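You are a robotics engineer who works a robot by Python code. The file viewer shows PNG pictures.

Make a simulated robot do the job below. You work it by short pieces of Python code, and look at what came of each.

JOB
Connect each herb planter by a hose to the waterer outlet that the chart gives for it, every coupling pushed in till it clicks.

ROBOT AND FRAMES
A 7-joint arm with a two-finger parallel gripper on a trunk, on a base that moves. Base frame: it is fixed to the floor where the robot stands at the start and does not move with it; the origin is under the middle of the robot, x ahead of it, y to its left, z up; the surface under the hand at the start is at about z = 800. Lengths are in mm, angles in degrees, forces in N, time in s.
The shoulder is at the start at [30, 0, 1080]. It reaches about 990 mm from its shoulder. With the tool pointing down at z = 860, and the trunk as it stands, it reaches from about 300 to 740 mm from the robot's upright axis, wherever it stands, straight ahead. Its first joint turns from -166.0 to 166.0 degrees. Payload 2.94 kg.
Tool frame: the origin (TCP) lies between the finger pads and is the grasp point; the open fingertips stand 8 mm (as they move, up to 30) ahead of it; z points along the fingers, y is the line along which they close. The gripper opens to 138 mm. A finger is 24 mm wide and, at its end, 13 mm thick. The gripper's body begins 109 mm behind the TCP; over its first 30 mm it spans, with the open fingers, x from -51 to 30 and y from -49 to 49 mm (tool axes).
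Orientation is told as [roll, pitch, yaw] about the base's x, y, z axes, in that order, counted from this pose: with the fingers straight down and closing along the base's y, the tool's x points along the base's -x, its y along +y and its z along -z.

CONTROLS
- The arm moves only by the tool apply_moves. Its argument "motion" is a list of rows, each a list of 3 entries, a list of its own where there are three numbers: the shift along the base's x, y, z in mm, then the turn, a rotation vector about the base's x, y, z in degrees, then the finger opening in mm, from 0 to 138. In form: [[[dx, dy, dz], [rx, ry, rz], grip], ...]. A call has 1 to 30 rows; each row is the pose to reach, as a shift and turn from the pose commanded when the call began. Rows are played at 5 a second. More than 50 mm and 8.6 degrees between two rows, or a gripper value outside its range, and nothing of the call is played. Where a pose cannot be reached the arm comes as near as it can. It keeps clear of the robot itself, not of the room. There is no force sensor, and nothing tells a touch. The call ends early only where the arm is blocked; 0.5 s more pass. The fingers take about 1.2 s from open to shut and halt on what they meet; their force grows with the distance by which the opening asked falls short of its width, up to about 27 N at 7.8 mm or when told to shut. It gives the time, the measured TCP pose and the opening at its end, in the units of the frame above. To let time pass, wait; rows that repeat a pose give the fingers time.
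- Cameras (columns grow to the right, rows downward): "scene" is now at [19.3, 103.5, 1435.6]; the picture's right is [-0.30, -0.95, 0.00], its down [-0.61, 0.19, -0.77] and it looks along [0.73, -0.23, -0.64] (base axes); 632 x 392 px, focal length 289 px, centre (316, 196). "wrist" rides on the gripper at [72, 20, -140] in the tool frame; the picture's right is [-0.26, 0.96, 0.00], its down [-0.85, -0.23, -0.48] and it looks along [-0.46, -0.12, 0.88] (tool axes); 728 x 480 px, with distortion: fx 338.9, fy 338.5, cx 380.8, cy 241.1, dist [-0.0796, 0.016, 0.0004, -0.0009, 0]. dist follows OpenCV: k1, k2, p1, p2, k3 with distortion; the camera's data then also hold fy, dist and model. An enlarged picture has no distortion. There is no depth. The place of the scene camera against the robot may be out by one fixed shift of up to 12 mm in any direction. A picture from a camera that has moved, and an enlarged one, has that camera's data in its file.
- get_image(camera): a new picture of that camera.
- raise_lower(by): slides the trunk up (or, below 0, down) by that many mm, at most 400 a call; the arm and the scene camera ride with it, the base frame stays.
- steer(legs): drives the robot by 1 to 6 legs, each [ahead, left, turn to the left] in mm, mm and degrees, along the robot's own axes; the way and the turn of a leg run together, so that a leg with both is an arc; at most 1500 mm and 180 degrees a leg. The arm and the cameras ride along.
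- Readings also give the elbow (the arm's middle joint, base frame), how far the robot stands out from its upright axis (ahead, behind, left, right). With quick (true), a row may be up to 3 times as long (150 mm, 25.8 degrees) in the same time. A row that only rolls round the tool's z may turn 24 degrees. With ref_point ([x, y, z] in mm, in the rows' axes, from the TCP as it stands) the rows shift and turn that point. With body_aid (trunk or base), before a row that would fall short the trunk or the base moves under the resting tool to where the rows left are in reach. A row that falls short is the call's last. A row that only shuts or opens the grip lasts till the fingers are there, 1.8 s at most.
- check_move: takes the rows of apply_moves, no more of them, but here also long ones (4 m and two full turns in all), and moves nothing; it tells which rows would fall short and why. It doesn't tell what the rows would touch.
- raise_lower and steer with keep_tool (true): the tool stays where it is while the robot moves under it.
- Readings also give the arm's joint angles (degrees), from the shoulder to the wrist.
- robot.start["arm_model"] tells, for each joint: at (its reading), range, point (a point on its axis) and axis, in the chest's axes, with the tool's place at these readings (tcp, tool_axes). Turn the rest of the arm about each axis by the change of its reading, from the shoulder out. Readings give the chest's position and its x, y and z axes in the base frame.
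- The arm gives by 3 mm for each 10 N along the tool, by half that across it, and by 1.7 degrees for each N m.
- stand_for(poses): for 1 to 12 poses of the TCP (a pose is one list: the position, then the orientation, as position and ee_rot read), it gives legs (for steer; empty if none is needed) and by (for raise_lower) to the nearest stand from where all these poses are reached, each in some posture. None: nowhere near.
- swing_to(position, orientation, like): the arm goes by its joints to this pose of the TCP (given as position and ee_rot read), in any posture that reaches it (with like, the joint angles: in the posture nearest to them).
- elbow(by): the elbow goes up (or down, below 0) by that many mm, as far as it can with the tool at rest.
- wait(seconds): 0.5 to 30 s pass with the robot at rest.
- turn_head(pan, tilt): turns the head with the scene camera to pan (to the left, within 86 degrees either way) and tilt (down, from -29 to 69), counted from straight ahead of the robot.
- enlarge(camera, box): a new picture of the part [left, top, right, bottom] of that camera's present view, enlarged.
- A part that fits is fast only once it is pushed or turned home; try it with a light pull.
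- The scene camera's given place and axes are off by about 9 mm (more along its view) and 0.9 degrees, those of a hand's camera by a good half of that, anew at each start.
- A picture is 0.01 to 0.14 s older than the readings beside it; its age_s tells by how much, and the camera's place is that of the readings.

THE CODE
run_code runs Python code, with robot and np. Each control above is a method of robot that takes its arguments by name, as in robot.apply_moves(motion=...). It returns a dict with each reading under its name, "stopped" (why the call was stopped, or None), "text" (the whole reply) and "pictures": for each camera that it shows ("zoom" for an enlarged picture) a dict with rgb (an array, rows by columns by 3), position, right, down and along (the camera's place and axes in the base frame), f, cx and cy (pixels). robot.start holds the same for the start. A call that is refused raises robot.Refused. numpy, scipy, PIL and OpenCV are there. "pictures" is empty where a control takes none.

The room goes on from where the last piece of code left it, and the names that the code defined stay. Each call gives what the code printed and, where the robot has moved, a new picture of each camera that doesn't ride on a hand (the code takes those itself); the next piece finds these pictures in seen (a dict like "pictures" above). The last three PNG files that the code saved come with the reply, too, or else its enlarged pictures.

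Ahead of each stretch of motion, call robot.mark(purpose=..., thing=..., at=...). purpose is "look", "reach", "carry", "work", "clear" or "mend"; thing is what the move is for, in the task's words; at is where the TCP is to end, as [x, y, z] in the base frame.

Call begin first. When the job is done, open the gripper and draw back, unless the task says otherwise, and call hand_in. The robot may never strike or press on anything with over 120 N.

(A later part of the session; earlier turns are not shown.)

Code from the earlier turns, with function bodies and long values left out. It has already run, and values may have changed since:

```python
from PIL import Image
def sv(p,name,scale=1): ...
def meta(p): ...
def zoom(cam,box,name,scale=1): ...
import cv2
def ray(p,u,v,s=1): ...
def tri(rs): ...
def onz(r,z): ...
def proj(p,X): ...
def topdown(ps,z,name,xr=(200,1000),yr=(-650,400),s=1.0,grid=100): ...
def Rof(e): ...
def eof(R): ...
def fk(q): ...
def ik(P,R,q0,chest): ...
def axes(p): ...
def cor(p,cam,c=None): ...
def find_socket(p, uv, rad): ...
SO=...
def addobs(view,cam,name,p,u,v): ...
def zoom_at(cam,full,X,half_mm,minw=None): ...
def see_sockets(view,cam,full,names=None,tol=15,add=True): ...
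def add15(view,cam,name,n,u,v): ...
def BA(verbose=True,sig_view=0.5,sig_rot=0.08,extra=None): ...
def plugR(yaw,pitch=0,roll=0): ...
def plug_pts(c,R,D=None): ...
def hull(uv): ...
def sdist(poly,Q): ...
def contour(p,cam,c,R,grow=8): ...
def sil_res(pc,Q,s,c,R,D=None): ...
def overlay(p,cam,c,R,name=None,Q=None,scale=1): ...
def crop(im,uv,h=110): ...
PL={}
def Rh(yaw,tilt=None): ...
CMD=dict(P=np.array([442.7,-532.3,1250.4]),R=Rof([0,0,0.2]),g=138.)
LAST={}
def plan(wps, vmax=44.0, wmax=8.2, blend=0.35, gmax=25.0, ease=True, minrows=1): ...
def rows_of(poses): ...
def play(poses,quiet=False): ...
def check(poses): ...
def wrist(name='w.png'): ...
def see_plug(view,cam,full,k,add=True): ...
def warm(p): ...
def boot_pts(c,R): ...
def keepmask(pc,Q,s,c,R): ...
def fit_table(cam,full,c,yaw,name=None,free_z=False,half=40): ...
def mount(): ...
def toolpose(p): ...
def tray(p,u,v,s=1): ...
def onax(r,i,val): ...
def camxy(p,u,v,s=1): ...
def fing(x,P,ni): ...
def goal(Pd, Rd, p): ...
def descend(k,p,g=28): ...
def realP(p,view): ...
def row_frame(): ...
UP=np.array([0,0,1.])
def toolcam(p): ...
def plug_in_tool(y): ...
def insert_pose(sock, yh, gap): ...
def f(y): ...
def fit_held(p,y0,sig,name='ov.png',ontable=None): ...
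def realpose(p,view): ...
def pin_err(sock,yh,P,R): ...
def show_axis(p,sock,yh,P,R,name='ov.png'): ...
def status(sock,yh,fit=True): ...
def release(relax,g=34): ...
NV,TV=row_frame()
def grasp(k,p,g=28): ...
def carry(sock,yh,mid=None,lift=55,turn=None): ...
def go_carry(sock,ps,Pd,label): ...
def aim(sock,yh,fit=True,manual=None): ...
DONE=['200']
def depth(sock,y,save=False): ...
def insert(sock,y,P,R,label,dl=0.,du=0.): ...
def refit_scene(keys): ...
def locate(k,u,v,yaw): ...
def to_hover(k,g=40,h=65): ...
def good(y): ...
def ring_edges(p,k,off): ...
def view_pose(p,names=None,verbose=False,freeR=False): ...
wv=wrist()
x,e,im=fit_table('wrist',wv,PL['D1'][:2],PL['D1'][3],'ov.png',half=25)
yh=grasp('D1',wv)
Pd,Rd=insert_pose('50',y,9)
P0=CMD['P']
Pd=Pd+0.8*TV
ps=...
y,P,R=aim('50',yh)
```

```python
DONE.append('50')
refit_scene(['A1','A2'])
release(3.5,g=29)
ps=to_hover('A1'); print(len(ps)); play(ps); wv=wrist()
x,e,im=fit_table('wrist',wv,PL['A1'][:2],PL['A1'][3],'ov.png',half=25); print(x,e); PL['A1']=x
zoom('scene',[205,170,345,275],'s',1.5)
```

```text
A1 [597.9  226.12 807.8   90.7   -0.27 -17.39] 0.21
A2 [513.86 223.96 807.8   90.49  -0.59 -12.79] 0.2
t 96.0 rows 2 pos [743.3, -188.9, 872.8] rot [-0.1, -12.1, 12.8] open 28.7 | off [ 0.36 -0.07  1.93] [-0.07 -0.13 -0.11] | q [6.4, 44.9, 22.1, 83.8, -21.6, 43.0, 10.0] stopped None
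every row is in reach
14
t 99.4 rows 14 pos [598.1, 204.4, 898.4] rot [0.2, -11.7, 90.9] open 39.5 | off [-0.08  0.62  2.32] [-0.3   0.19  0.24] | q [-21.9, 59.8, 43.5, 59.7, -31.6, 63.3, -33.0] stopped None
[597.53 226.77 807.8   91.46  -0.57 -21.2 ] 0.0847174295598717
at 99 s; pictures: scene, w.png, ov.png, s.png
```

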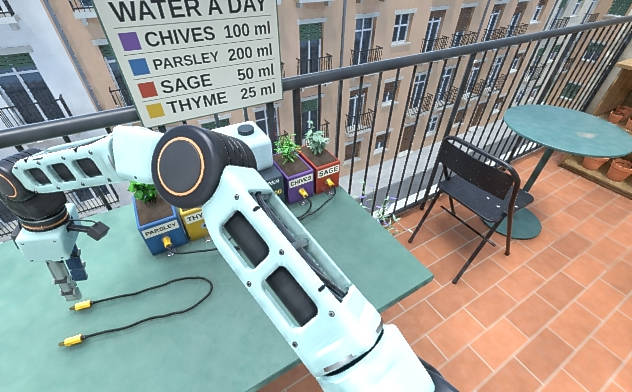

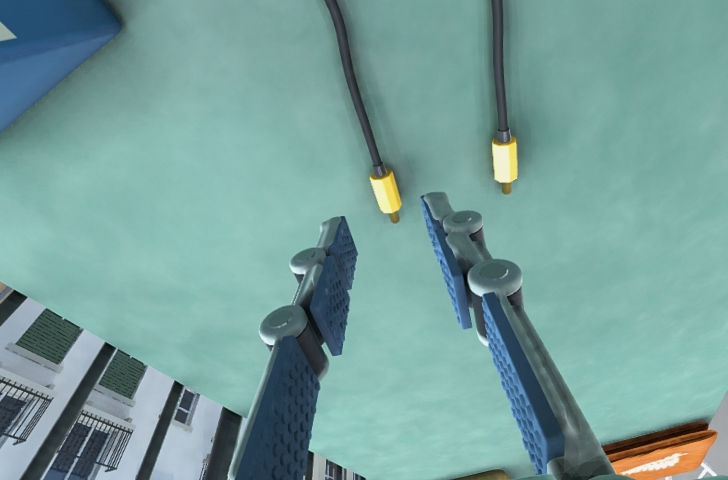

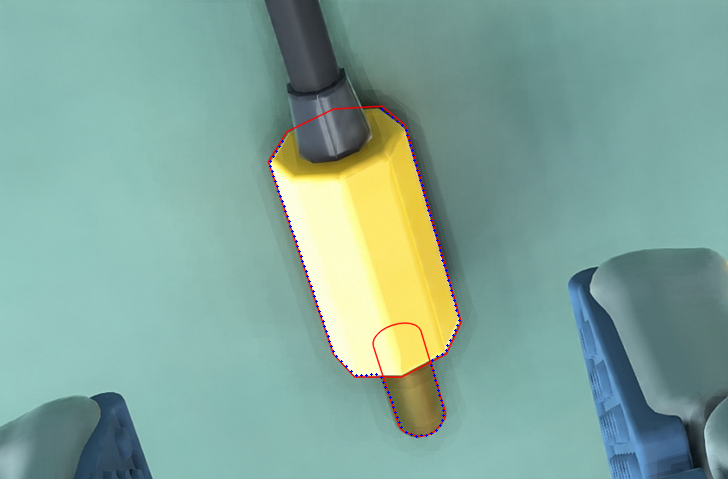

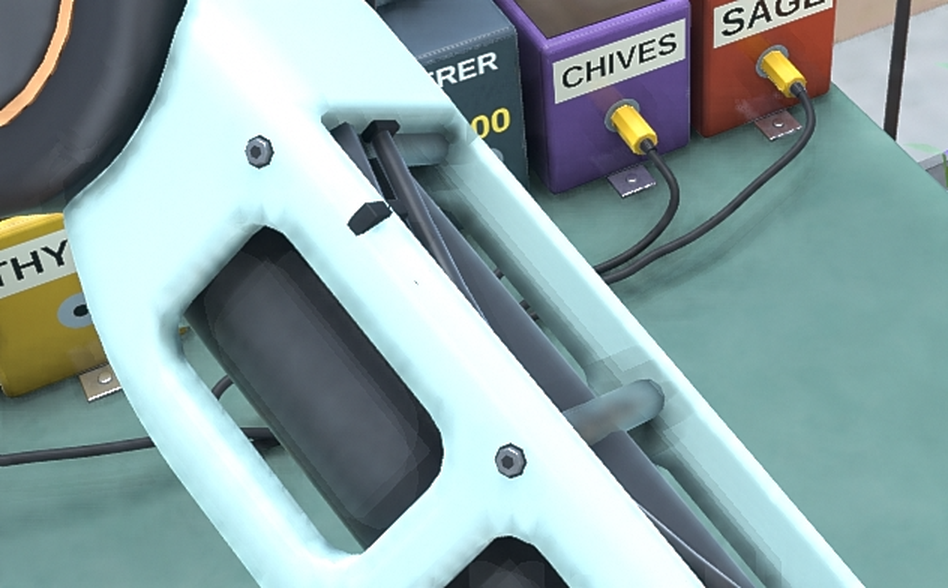

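```python
yh=grasp('A1',wv)
assert good(yh)
y=yh.copy(); y[3:5]*=0.5
Pd,Rd=insert_pose('25',y,9); P0=CMD['P']; Pd=Pd+0.8*TV
ps=plan([(P0+[2,-15,55],Rh(86),0),(np.array([612,40,925]),Rh(48),0),(Pd-48*NV+45*UP+10*TV,Rh(16),0),(Pd-13*NV+2*UP,Rd,0),(Pd,Rd,0)],vmax=32,blend=0.45); print(len(ps)); check(ps)
go_carry('25',ps,Pd,'hose coupling to outlet 25')
y,P,R=aim('25',yh)
```

```text
t 101.2 rows 6 pos [596.5, 215.8, 835.8] rot [0.1, -12.2, 91.3] open 15.8 | off [-1.33 -1.38  3.42] [ 0.2   0.1  -0.15] | q [-23.8, 65.2, 41.3, 59.2, -33.0, 57.9, -33.2] stopped None
want [597.76 217.91 832.5 ] is [597.29 216.38 835.51] in hand [ -3.61   0.64  28.24  -0.52  -0.06 -26.42] 0.09211851645851915
Traceback (most recent call last):
  File "code55", line 2, in <module>
    assert good(yh)
           ~~~~^^^^
AssertionError
at 101 s; pictures: scene, w.png, held.png, ov.png
```

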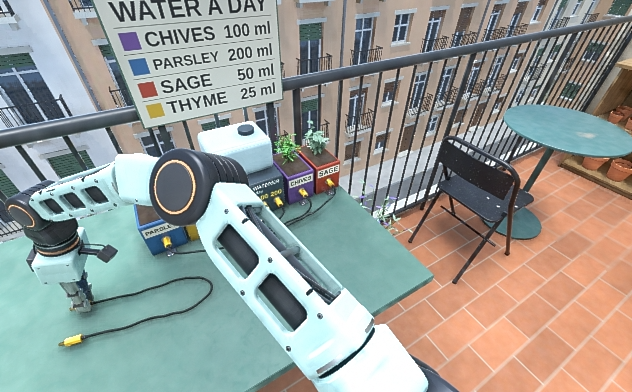

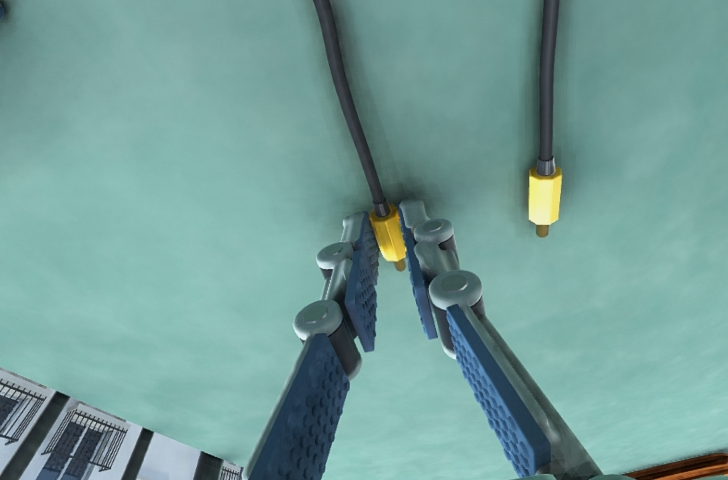

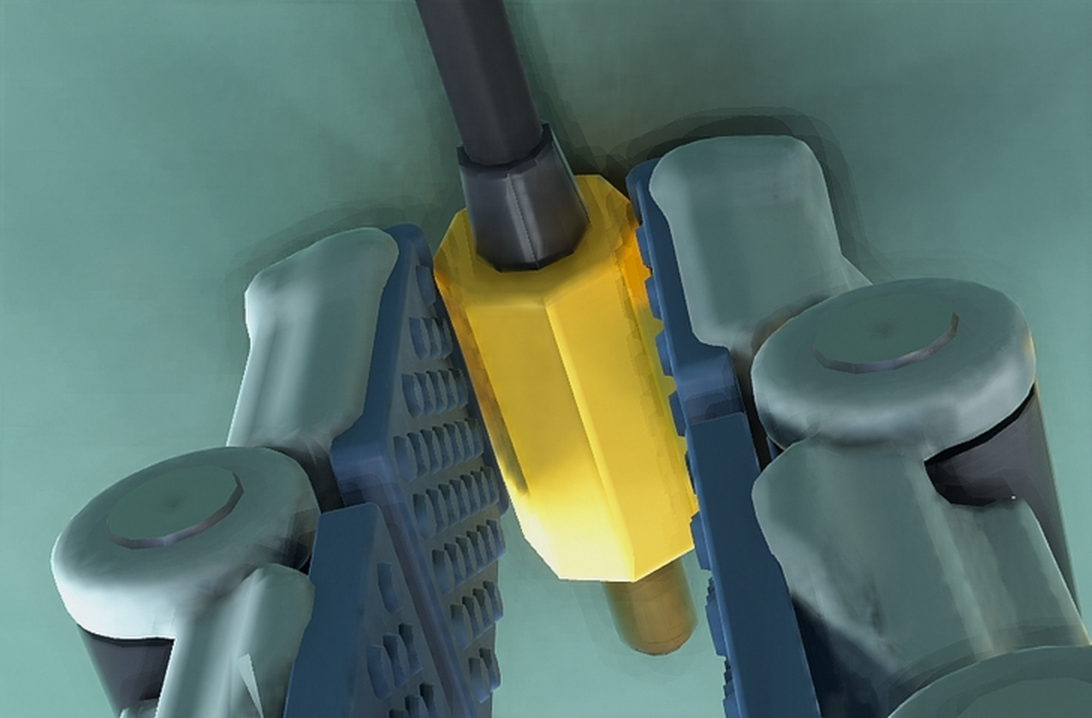

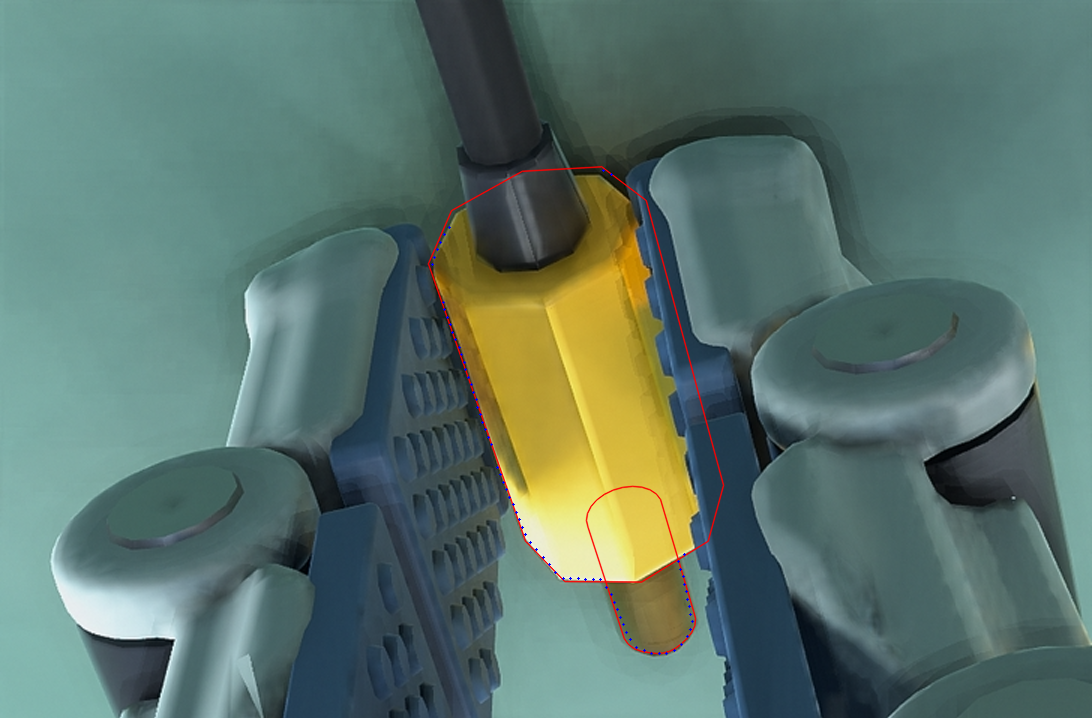

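```python
yh[2]+=0.2; yh[0]-=0.1
y=yh.copy(); y[3:5]*=0.5
Pd,Rd=insert_pose('25',y,9); P0=CMD['P']; Pd=Pd+0.8*TV
ps=plan([(P0+[2,-15,55],Rh(86),0),(np.array([612,40,925]),Rh(48),0),(Pd-48*NV+45*UP+10*TV,Rh(16),0),(Pd-13*NV+2*UP,Rd,0),(Pd,Rd,0)],vmax=32,blend=0.45); print(len(ps)); check(ps)
go_carry('25',ps,Pd,'hose coupling to outlet 25')
y,P,R=aim('25',yh)
```

```text
17
every row is in reach
t 105.1 rows 17 pos [709.3, -152.8, 873.0] rot [0.0, -12.1, 12.8] open 15.8 | off [-2.49 -1.93  1.09] [ 0.02 -0.07  0.06] | q [2.5, 41.4, 21.3, 90.3, -21.9, 39.9, 15.4] stopped None
rings {'parsley': 20, 'thyme': 72, '25': 35, '50': 11, '100': 46, '200': 44, 'chives': 22} offset [-0.29 -1.82 -2.17 -0.   -0.12 -0.07] R 11.49 res 0.03
in hand [ -3.71   0.64  28.44  -0.52  -0.06 -26.42] -> [ -3.9    0.77  28.4   -0.59  -0.09 -23.52] 0.08
pin (depth, left, up), lean: [-11.33  -0.92  -0.4 ] [-0.34 -0.03]
at 105 s; pictures: scene, w.png, held.png, ov.png
```

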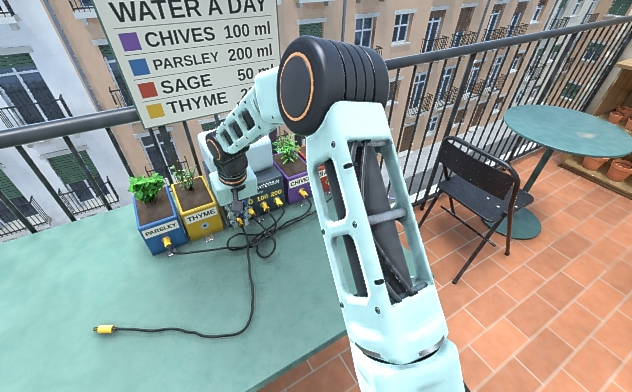

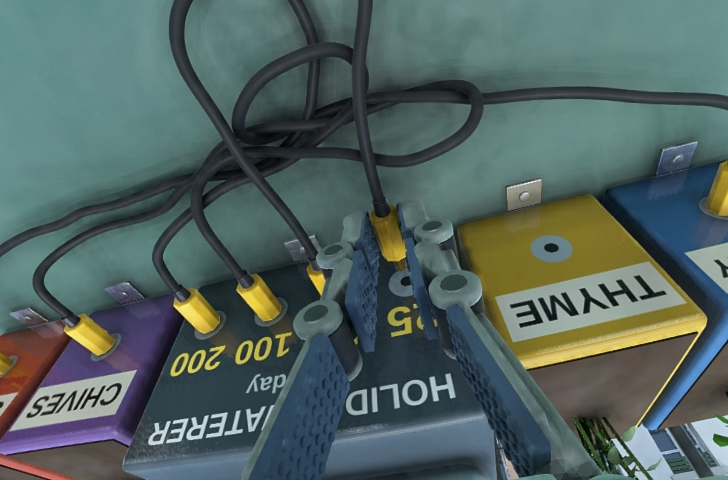

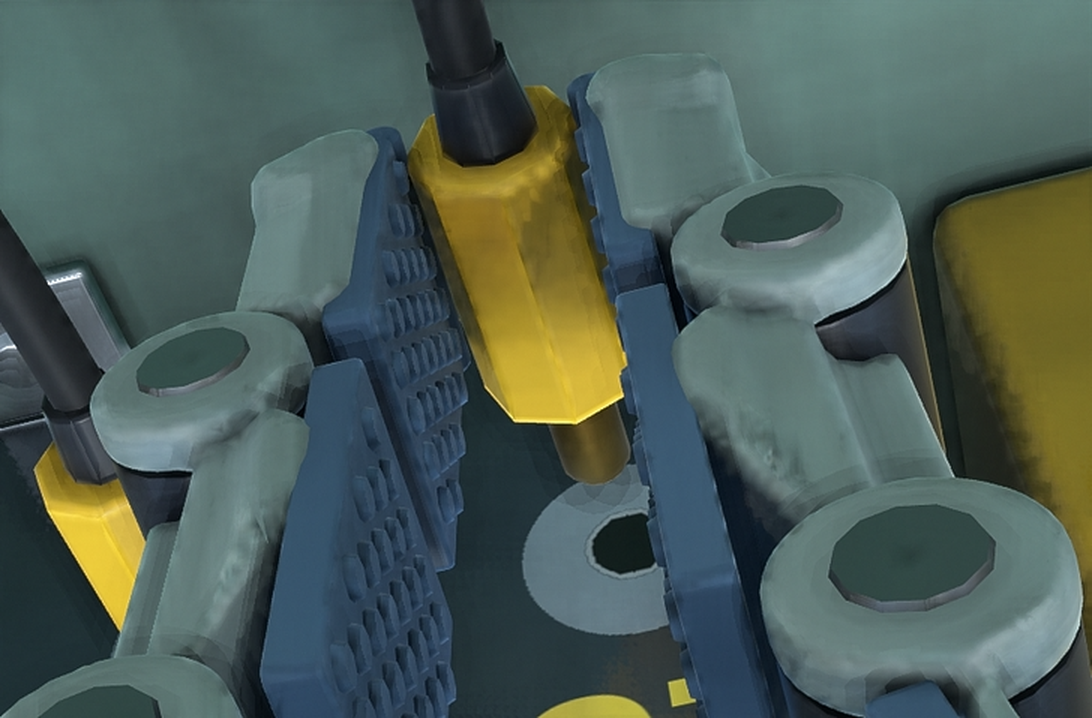

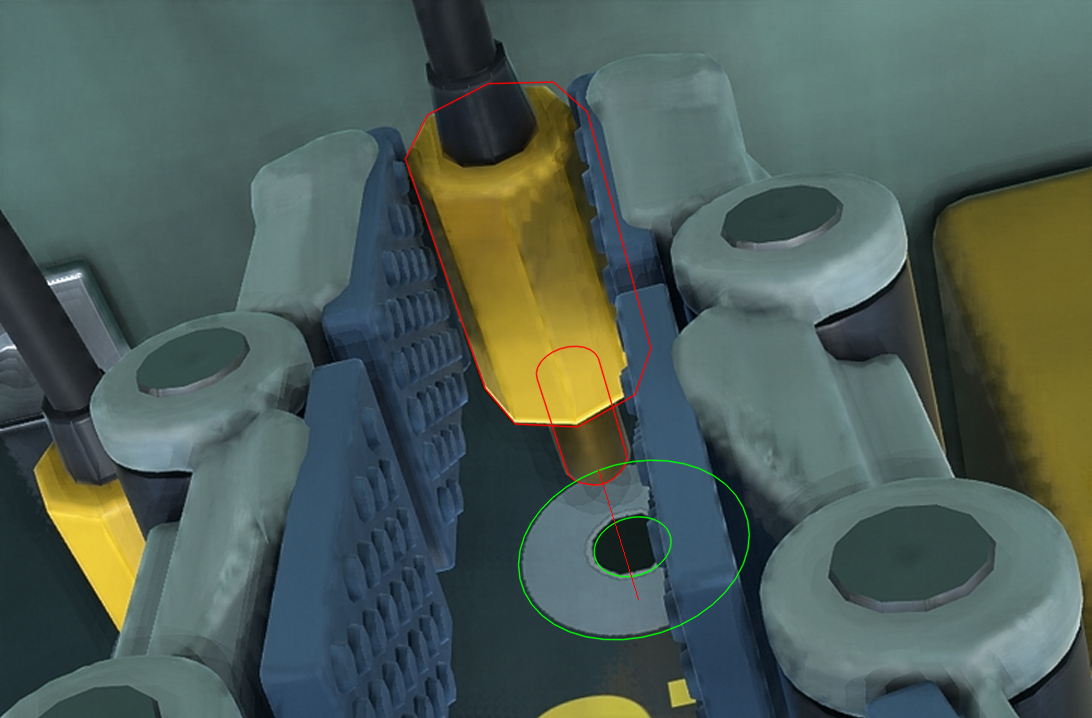

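```python
ok=insert('25',y,P+0.8*NV,R,'hose coupling into outlet 25',du=-0.4)
```

```text
t 106.2 rows 4 pos [724.6, -148.2, 872.7] rot [0.0, -12.0, 12.7] open 15.8 | off [-2.15 -1.59  0.49] [-0.01  0.03 -0.04] | q [1.8, 43.6, 21.3, 85.9, -21.7, 42.4, 14.7] stopped None
   pin (depth, left, up), lean: [ 3.94 -0.03  0.58] [-0.31 -0.25]
t 107.3 rows 4 pos [735.3, -146.5, 873.8] rot [-0.1, -11.2, 12.8] open 15.8 | off [-5.12 -2.92  1.59] [-0.28  0.79  0.04] | q [1.1, 45.6, 21.1, 82.1, -21.6, 44.9, 14.1] stopped None
   pin (depth, left, up), lean: [13.97  0.27  0.04] [-0.37 -0.98]
t 107.8 rows 2 pos [734.5, -145.7, 872.2] rot [0.0, -12.4, 12.8] open 15.8 | off [ 3.35 -0.06 -0.01] [ 0.08 -0.36  0.06] | q [1.4, 44.5, 21.0, 84.3, -21.8, 42.5, 14.5] stopped None
   pin (depth, left, up), lean: [14.15  0.34  0.33] [-0.3   0.35]
holds
at 108 s; pictures: scene, a.png, b.png, c.png
```

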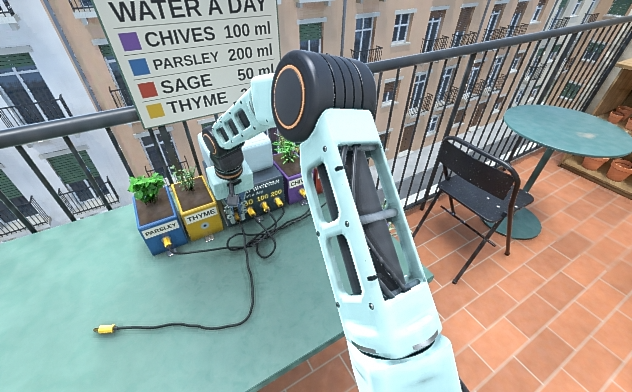

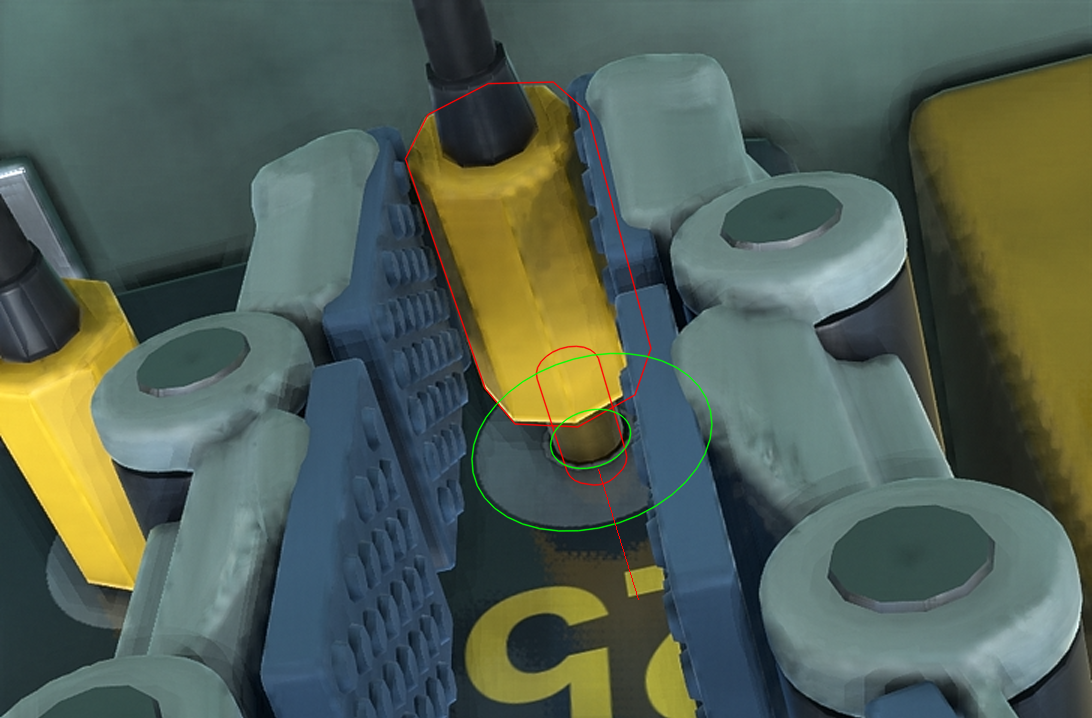

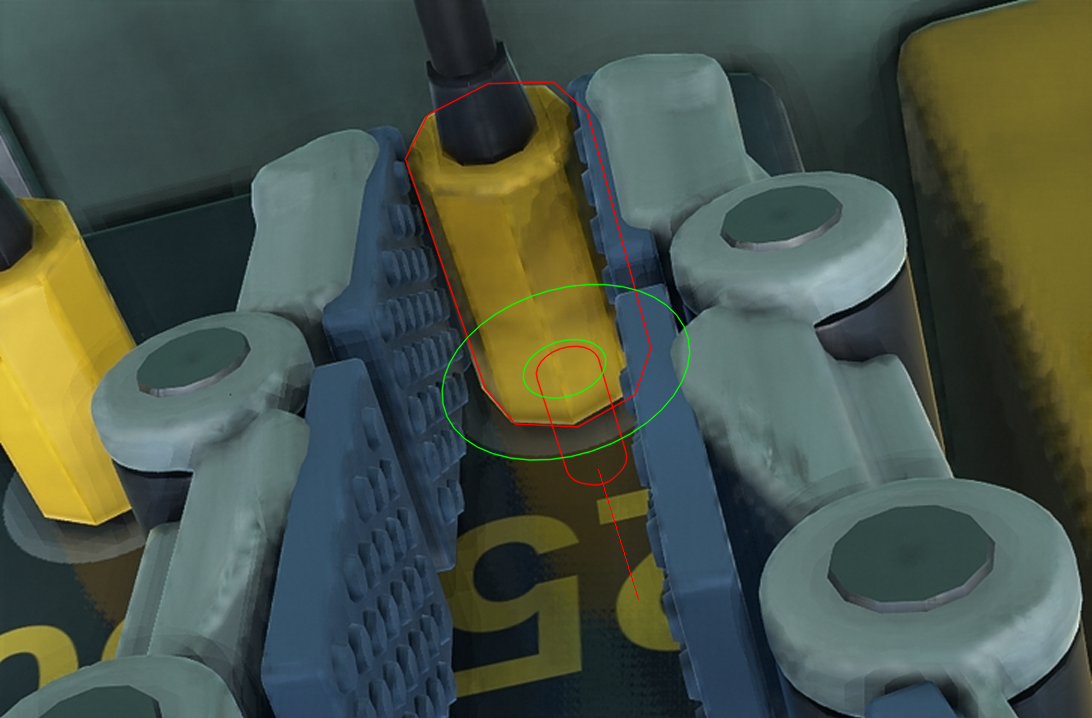

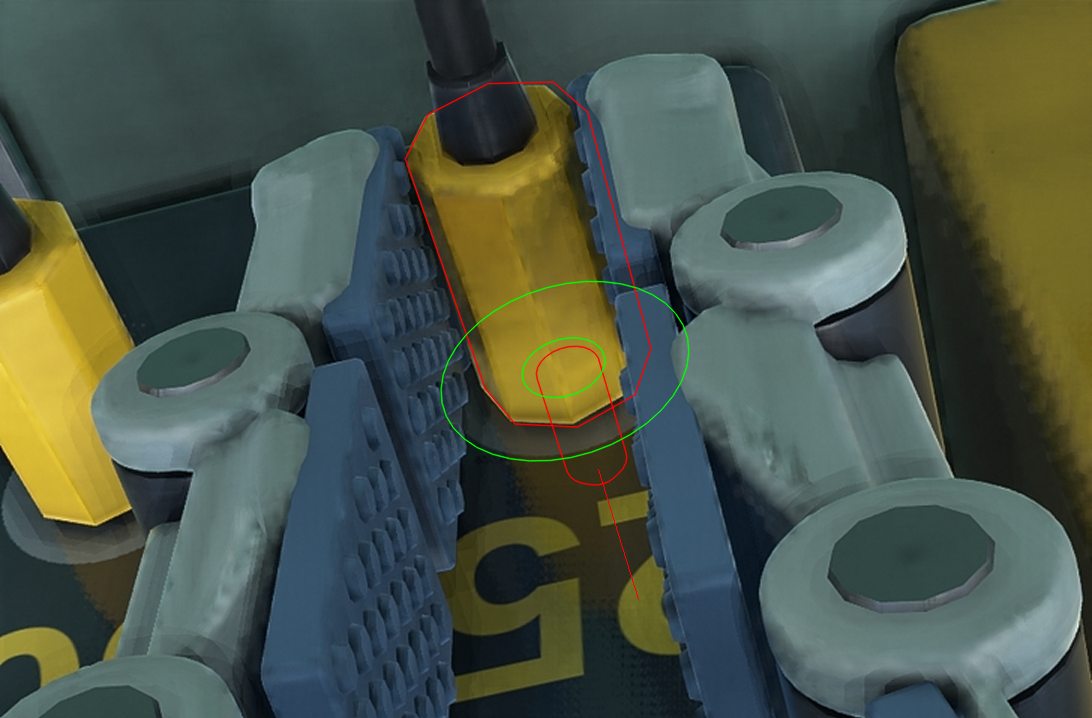

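```python
DONE.append('25')
locate('A2',105,329,78)
release(4.2,g=29)
ps=to_hover('A2'); print(len(ps)); play(ps); wv=wrist()
x,e,im=fit_table('wrist',wv,PL['A2'][:2],PL['A2'][3],'ov.png',half=25); print(x,e); PL['A2']=x
```

```text
A2 [520.31 163.91 807.8   75.87  -0.3  -17.31] 0.18
t 108.5 rows 2 pos [734.1, -145.8, 873.8] rot [0.3, -12.0, 12.8] open 28.4 | off [-1.15 -1.07  1.59] [0.28 0.1  0.12] | q [1.7, 44.9, 21.3, 83.4, -21.4, 43.4, 13.9] stopped None
every row is in reach
12
t 111.4 rows 12 pos [515.9, 143.6, 896.7] rot [0.2, -12.1, 75.8] open 39.7 | off [1.05 1.36 0.62] [ 0.14  0.17 -0.03] | q [-15.2, 42.5, 41.6, 92.9, -29.4, 45.3, -10.2] stopped None
[520.8  162.62 807.8   76.24  -0.86 -21.65] 0.0927552218420331
at 111 s; pictures: scene, w.png, ov.png
```

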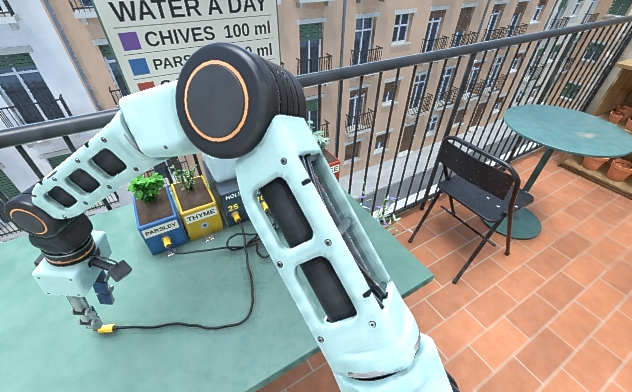

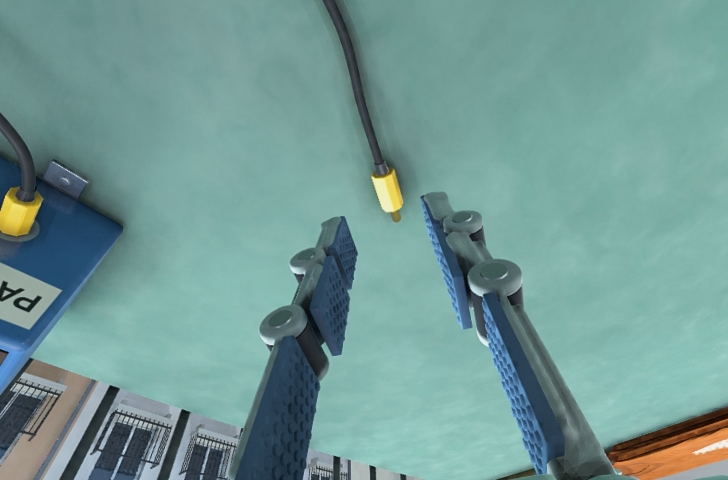

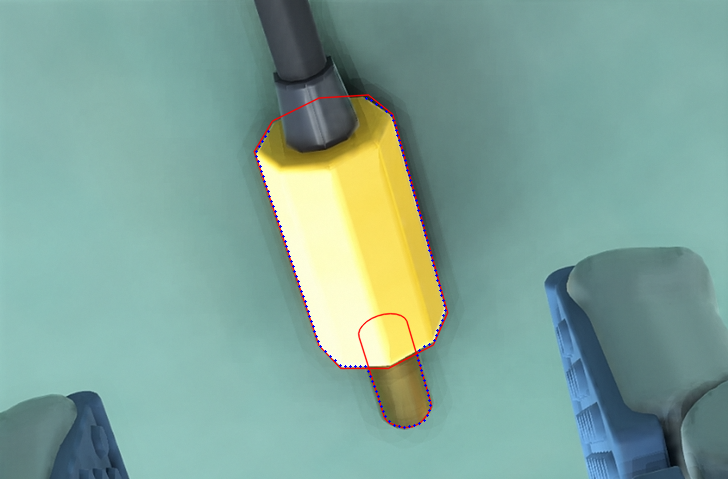

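```python
CMD['P']=CMD['P']+np.array([0,0,0.7])
yh=grasp('A2',wv)
assert abs(LAST['r']['opening']-16)<1.5 and 23.5<yh[2]<28.8
y=yh.copy(); y[3:5]*=0.5
Pd,Rd=insert_pose('thyme',y,9); P0=CMD['P']; Pd=Pd+0.8*TV
ps=plan([(P0+[8,-12,52],Rh(72),0),(Pd-48*NV+42*UP+14*TV,Rh(16),0),(Pd-13*NV+2*UP,Rd,0),(Pd,Rd,0)],vmax=32,blend=0.45); print(len(ps)); check(ps)
go_carry('thyme',ps,Pd,'hose coupling to thyme planter')
y,P,R=aim('thyme',yh,fit=False)
```

```text
t 113.3 rows 6 pos [517.0, 153.6, 831.9] rot [-0.2, -11.9, 76.3] open 16.0 | off [-0.34 -0.19 -0.81] [-0.14 -0.17  0.01] | q [-19.7, 48.6, 36.7, 92.4, -33.3, 39.2, -7.7] stopped None
want [518.7 154.  832.5] is [516.35 155.25 832.89] in hand [ -4.68   0.42  26.16   0.45   0.03 -26.27] 0.08747315796413557
13
every row is in reach
t 116.5 rows 13 pos [692.5, -69.2, 870.2] rot [0.0, -12.1, 12.3] open 16.0 | off [ 0.02 -3.9   0.8 ] [ 0.02 -0.11  0.04] | q [-8.1, 42.2, 19.2, 88.6, -22.8, 40.7, 25.2] stopped None
rings {'parsley': 36, 'thyme': 30, '25': 44, '50': 46, '100': 47, '200': 47} offset [ 0.03 -0.24 -0.02  0.01 -0.09  0.07] R 11.49 res 0.03
pin (depth, left, up), lean: [-10.06  -3.05  -0.14] [0.18 0.3 ]
at 117 s; pictures: scene, w.png, held.png, ov.png
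```

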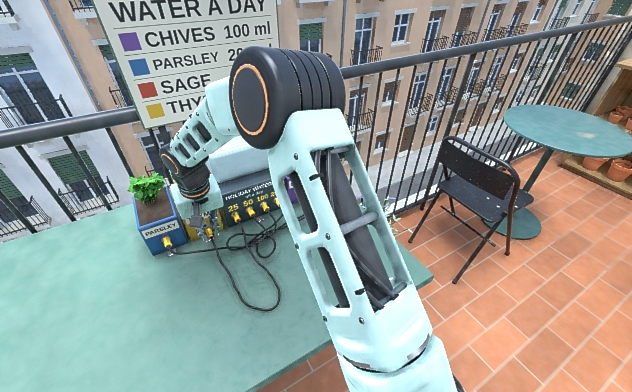

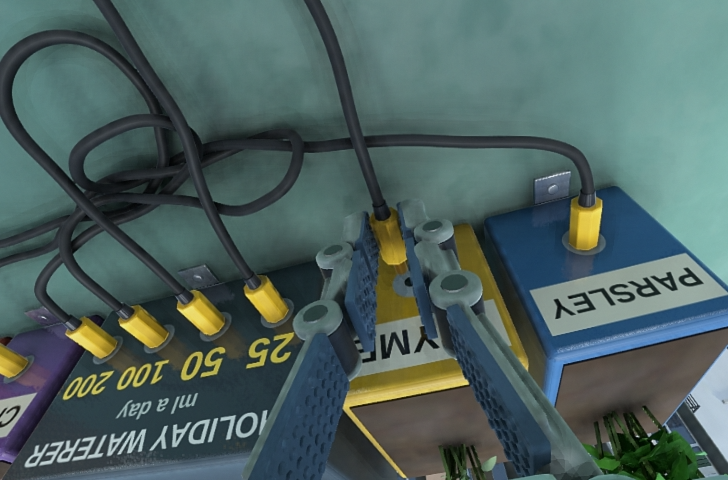

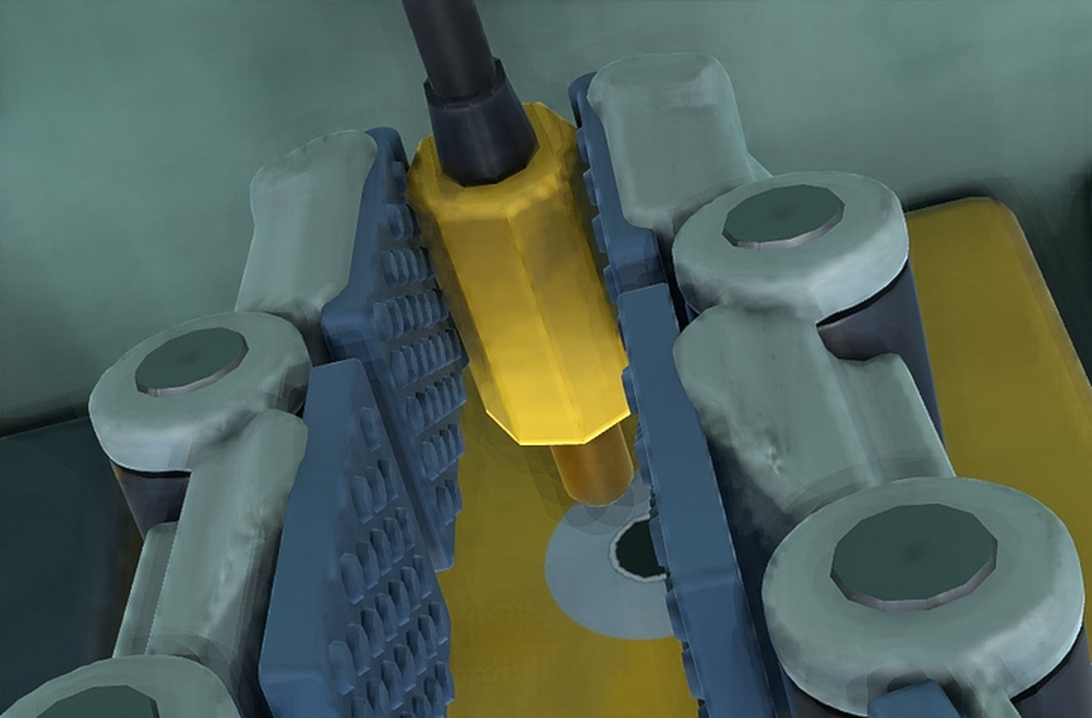

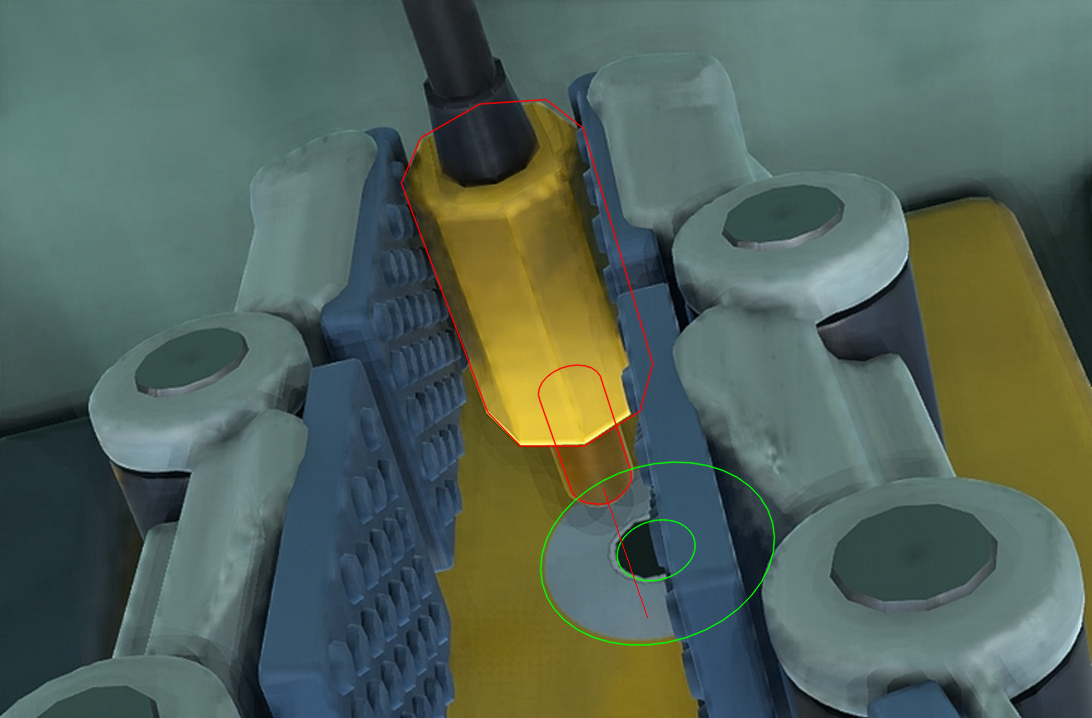

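```python
ok=insert('thyme',y,P+0.3*NV,R,'hose coupling into thyme planter',dl=-0.4,du=-0.4)
```

```text
t 117.8 rows 4 pos [704.1, -62.5, 869.2] rot [-0.1, -12.0, 12.2] open 16.0 | off [-2.21 -2.98 -0.24] [-0.09 -0.04 -0.08] | q [-8.9, 44.3, 19.0, 84.6, -22.8, 42.7, 25.0] stopped None
   pin (depth, left, up), lean: [ 3.77  0.18 -0.6 ] [-0.02  0.14]
t 118.9 rows 4 pos [715.0, -59.7, 871.3] rot [-0.4, -11.3, 12.0] open 16.0 | off [-4.98 -3.2   1.86] [-0.53  0.59 -0.34] | q [-9.3, 46.3, 19.0, 80.8, -22.5, 45.3, 24.2] stopped None
   pin (depth, left, up), lean: [13.78  0.29 -0.74] [-0.12 -0.51]
t 119.8 rows 2 pos [715.4, -59.9, 869.3] rot [-0.3, -12.6, 12.0] open 16.0 | off [ 4.7  -1.35 -0.14] [-0.16 -0.67 -0.32] | q [-9.2, 45.2, 18.7, 82.8, -22.8, 43.1, 24.7] stopped None
   pin (depth, left, up), lean: [13.98  0.31 -0.64] [-0.03  0.52]
holds
at 120 s; pictures: scene, a.png, b.png, c.png
```

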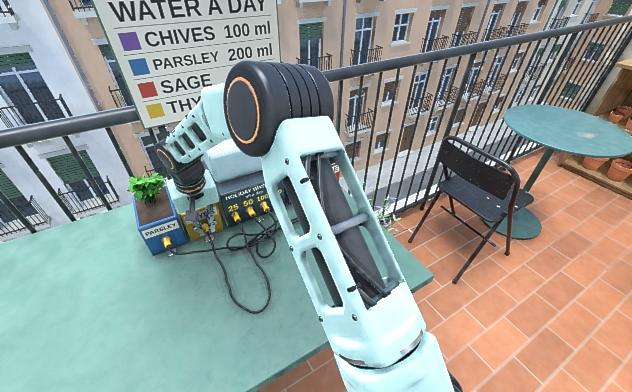

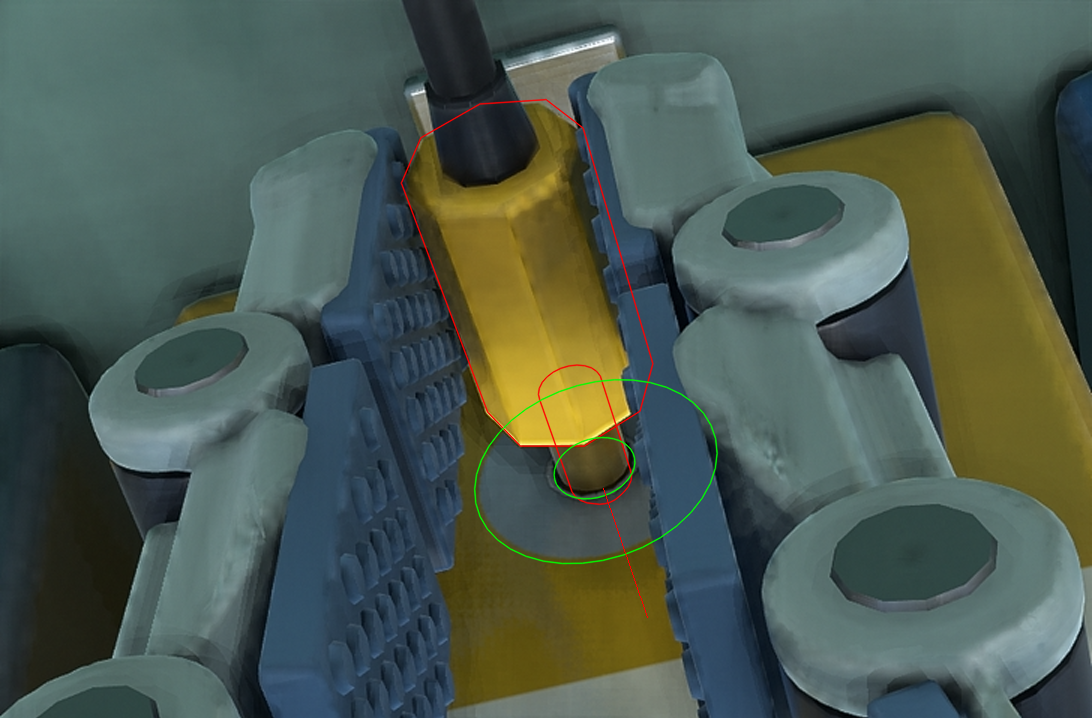

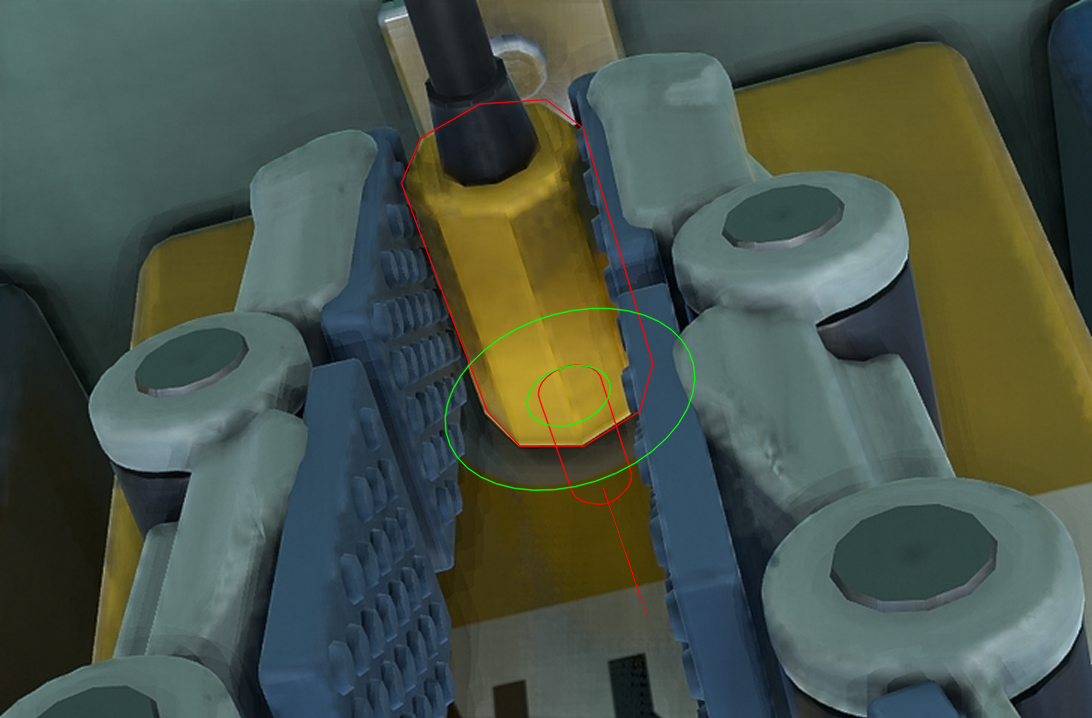

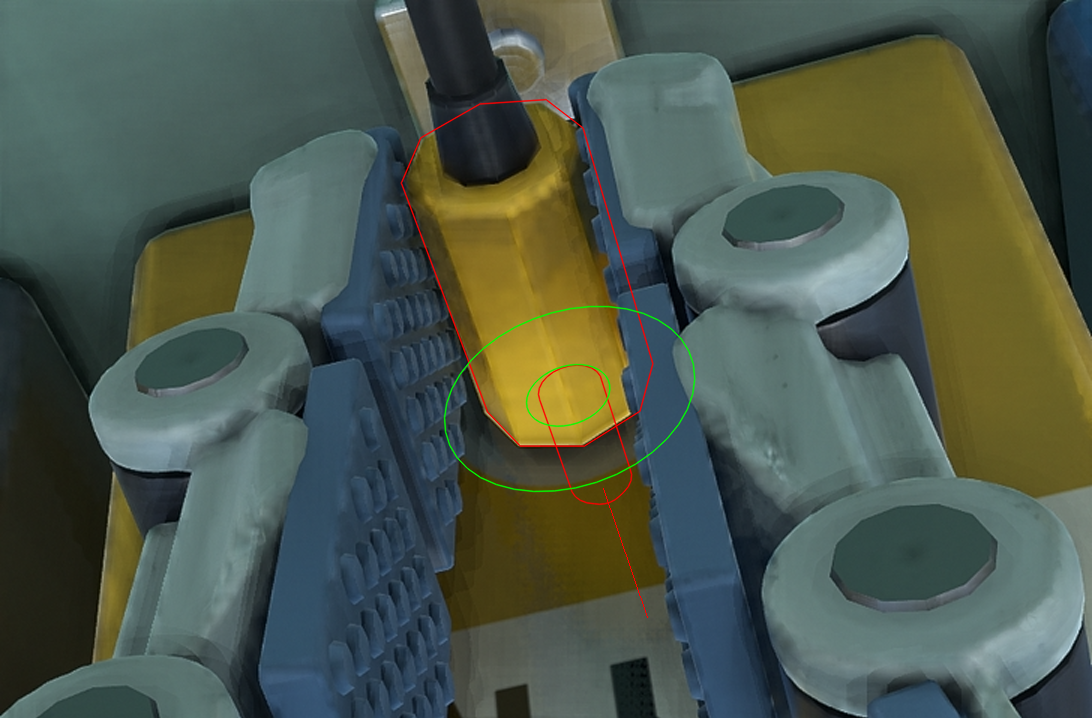

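```python
DONE.append('thyme')
release(4.5,g=32)
end=np.array([570.,-280,1060]); robot.mark(purpose='clear',thing='hoses and planters',at=end.tolist())
ps=plan([(CMD['P']-CMD['R'][:,2]*75-10*NV,CMD['R'],36),(end,Rh(12.5,5),138)],blend=0.45); check(ps); play(ps)
wv=wrist(); S=seen['scene']
tiles=[]
for k in SO:
    row=[]
    for cam,full in (('scene',S),('wrist',wv)):
        p=zoom_at(cam,full,SO[k]-12*NV,30)
        if p is None: row.append(np.zeros((260,260,3),np.uint8)); continue
        pc=cor(p,cam); c=SO[k]-14*NV; uv=proj(pc,c)[0]; s=p['f']/((c-pc['position'])@pc['along']); h=int(30*s)
        im=np.pad(np.asarray(p['rgb']).astype(np.uint8),((h,h),(h,h),(0,0))); u,v=int(uv[0])+h,int(uv[1])+h
        t=cv2.resize(im[v-h:v+h,u-h:u+h],(260,260),interpolation=cv2.INTER_CUBIC)
        if cam=='wrist': t=np.ascontiguousarray(t[::-1,::-1])
        cv2.putText(t,k,(4,250),0,0.6,(255,255,255),2); row.append(t)
    tiles.append(np.vstack(row))
Image.fromarray(np.vstack([np.hstack(tiles[:4]),np.hstack(tiles[4:])])).save('tiles.png')
zoom('scene',[130,160,350,320],'s',1.7)
```

```text
t 120.5 rows 2 pos [714.6, -57.4, 869.8] rot [0.1, -12.1, 12.1] open 32.1 | off [-0.5   0.18  0.36] [ 0.12 -0.09 -0.14] | q [-9.2, 45.6, 19.0, 81.9, -22.4, 44.0, 24.4] stopped None
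every row is in reach
t 123.0 rows 10 pos [571.3, -280.1, 1059.5] rot [0.1, -5.3, 12.6] open 137.9 | off [ 1.3 -0.1 -0.5] [ 0.16 -0.27  0.11] | q [21.9, 9.3, 23.6, 103.4, -2.8, 62.9, -10.0] stopped None
at 123 s; pictures: scene, w.png, tiles.png, s.png
```

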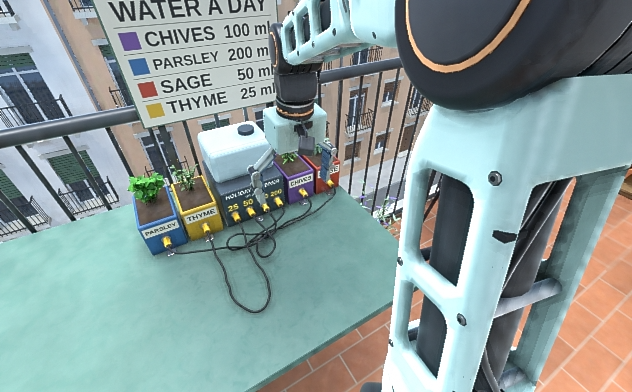

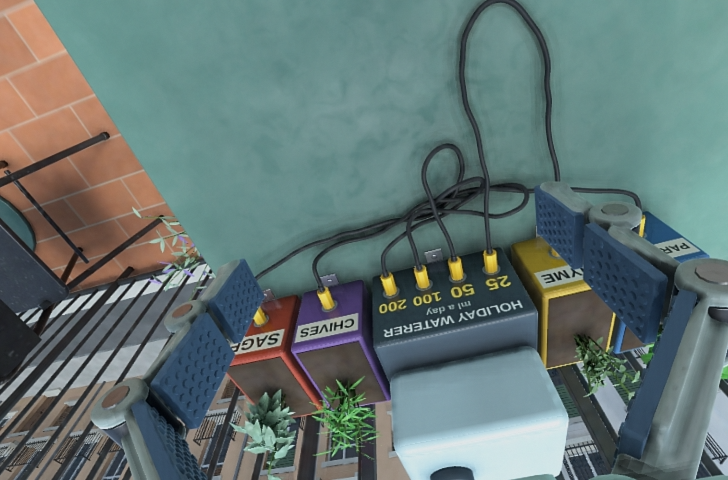

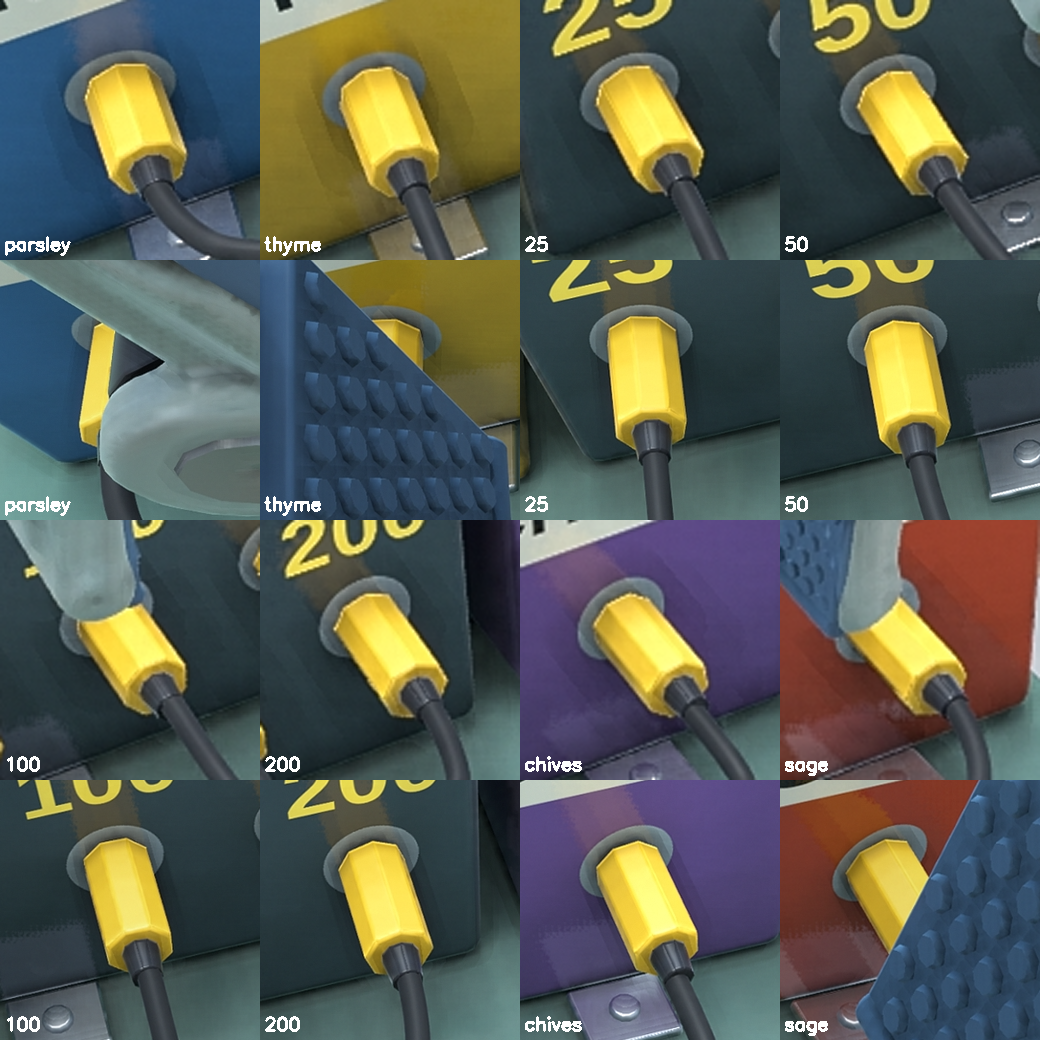

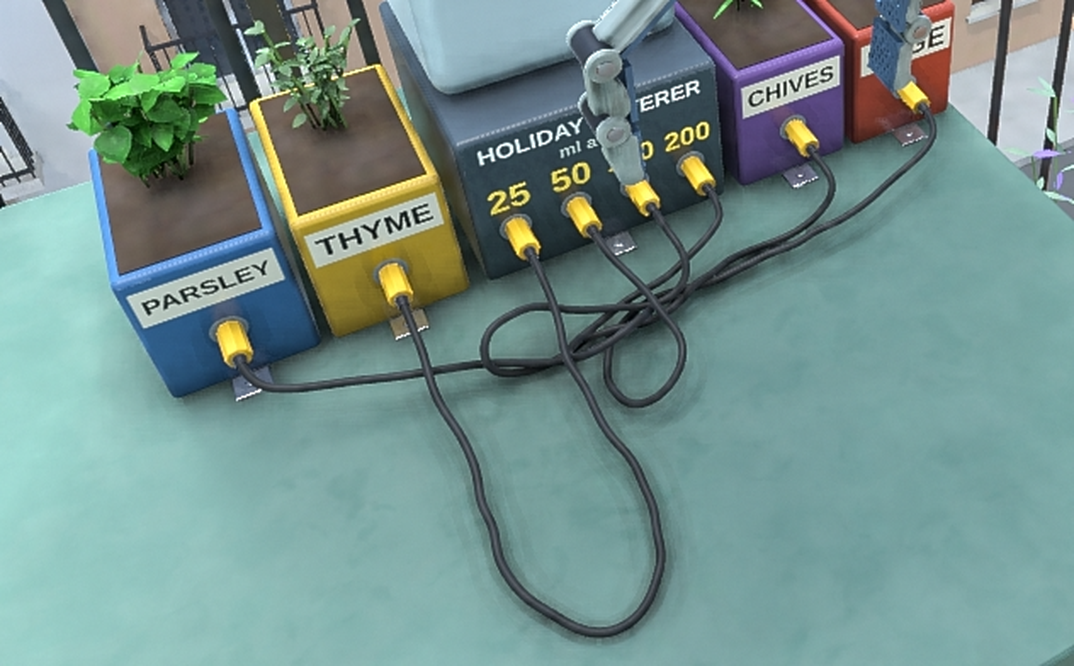

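Request:
hand_in()

```text
Handed in.
```

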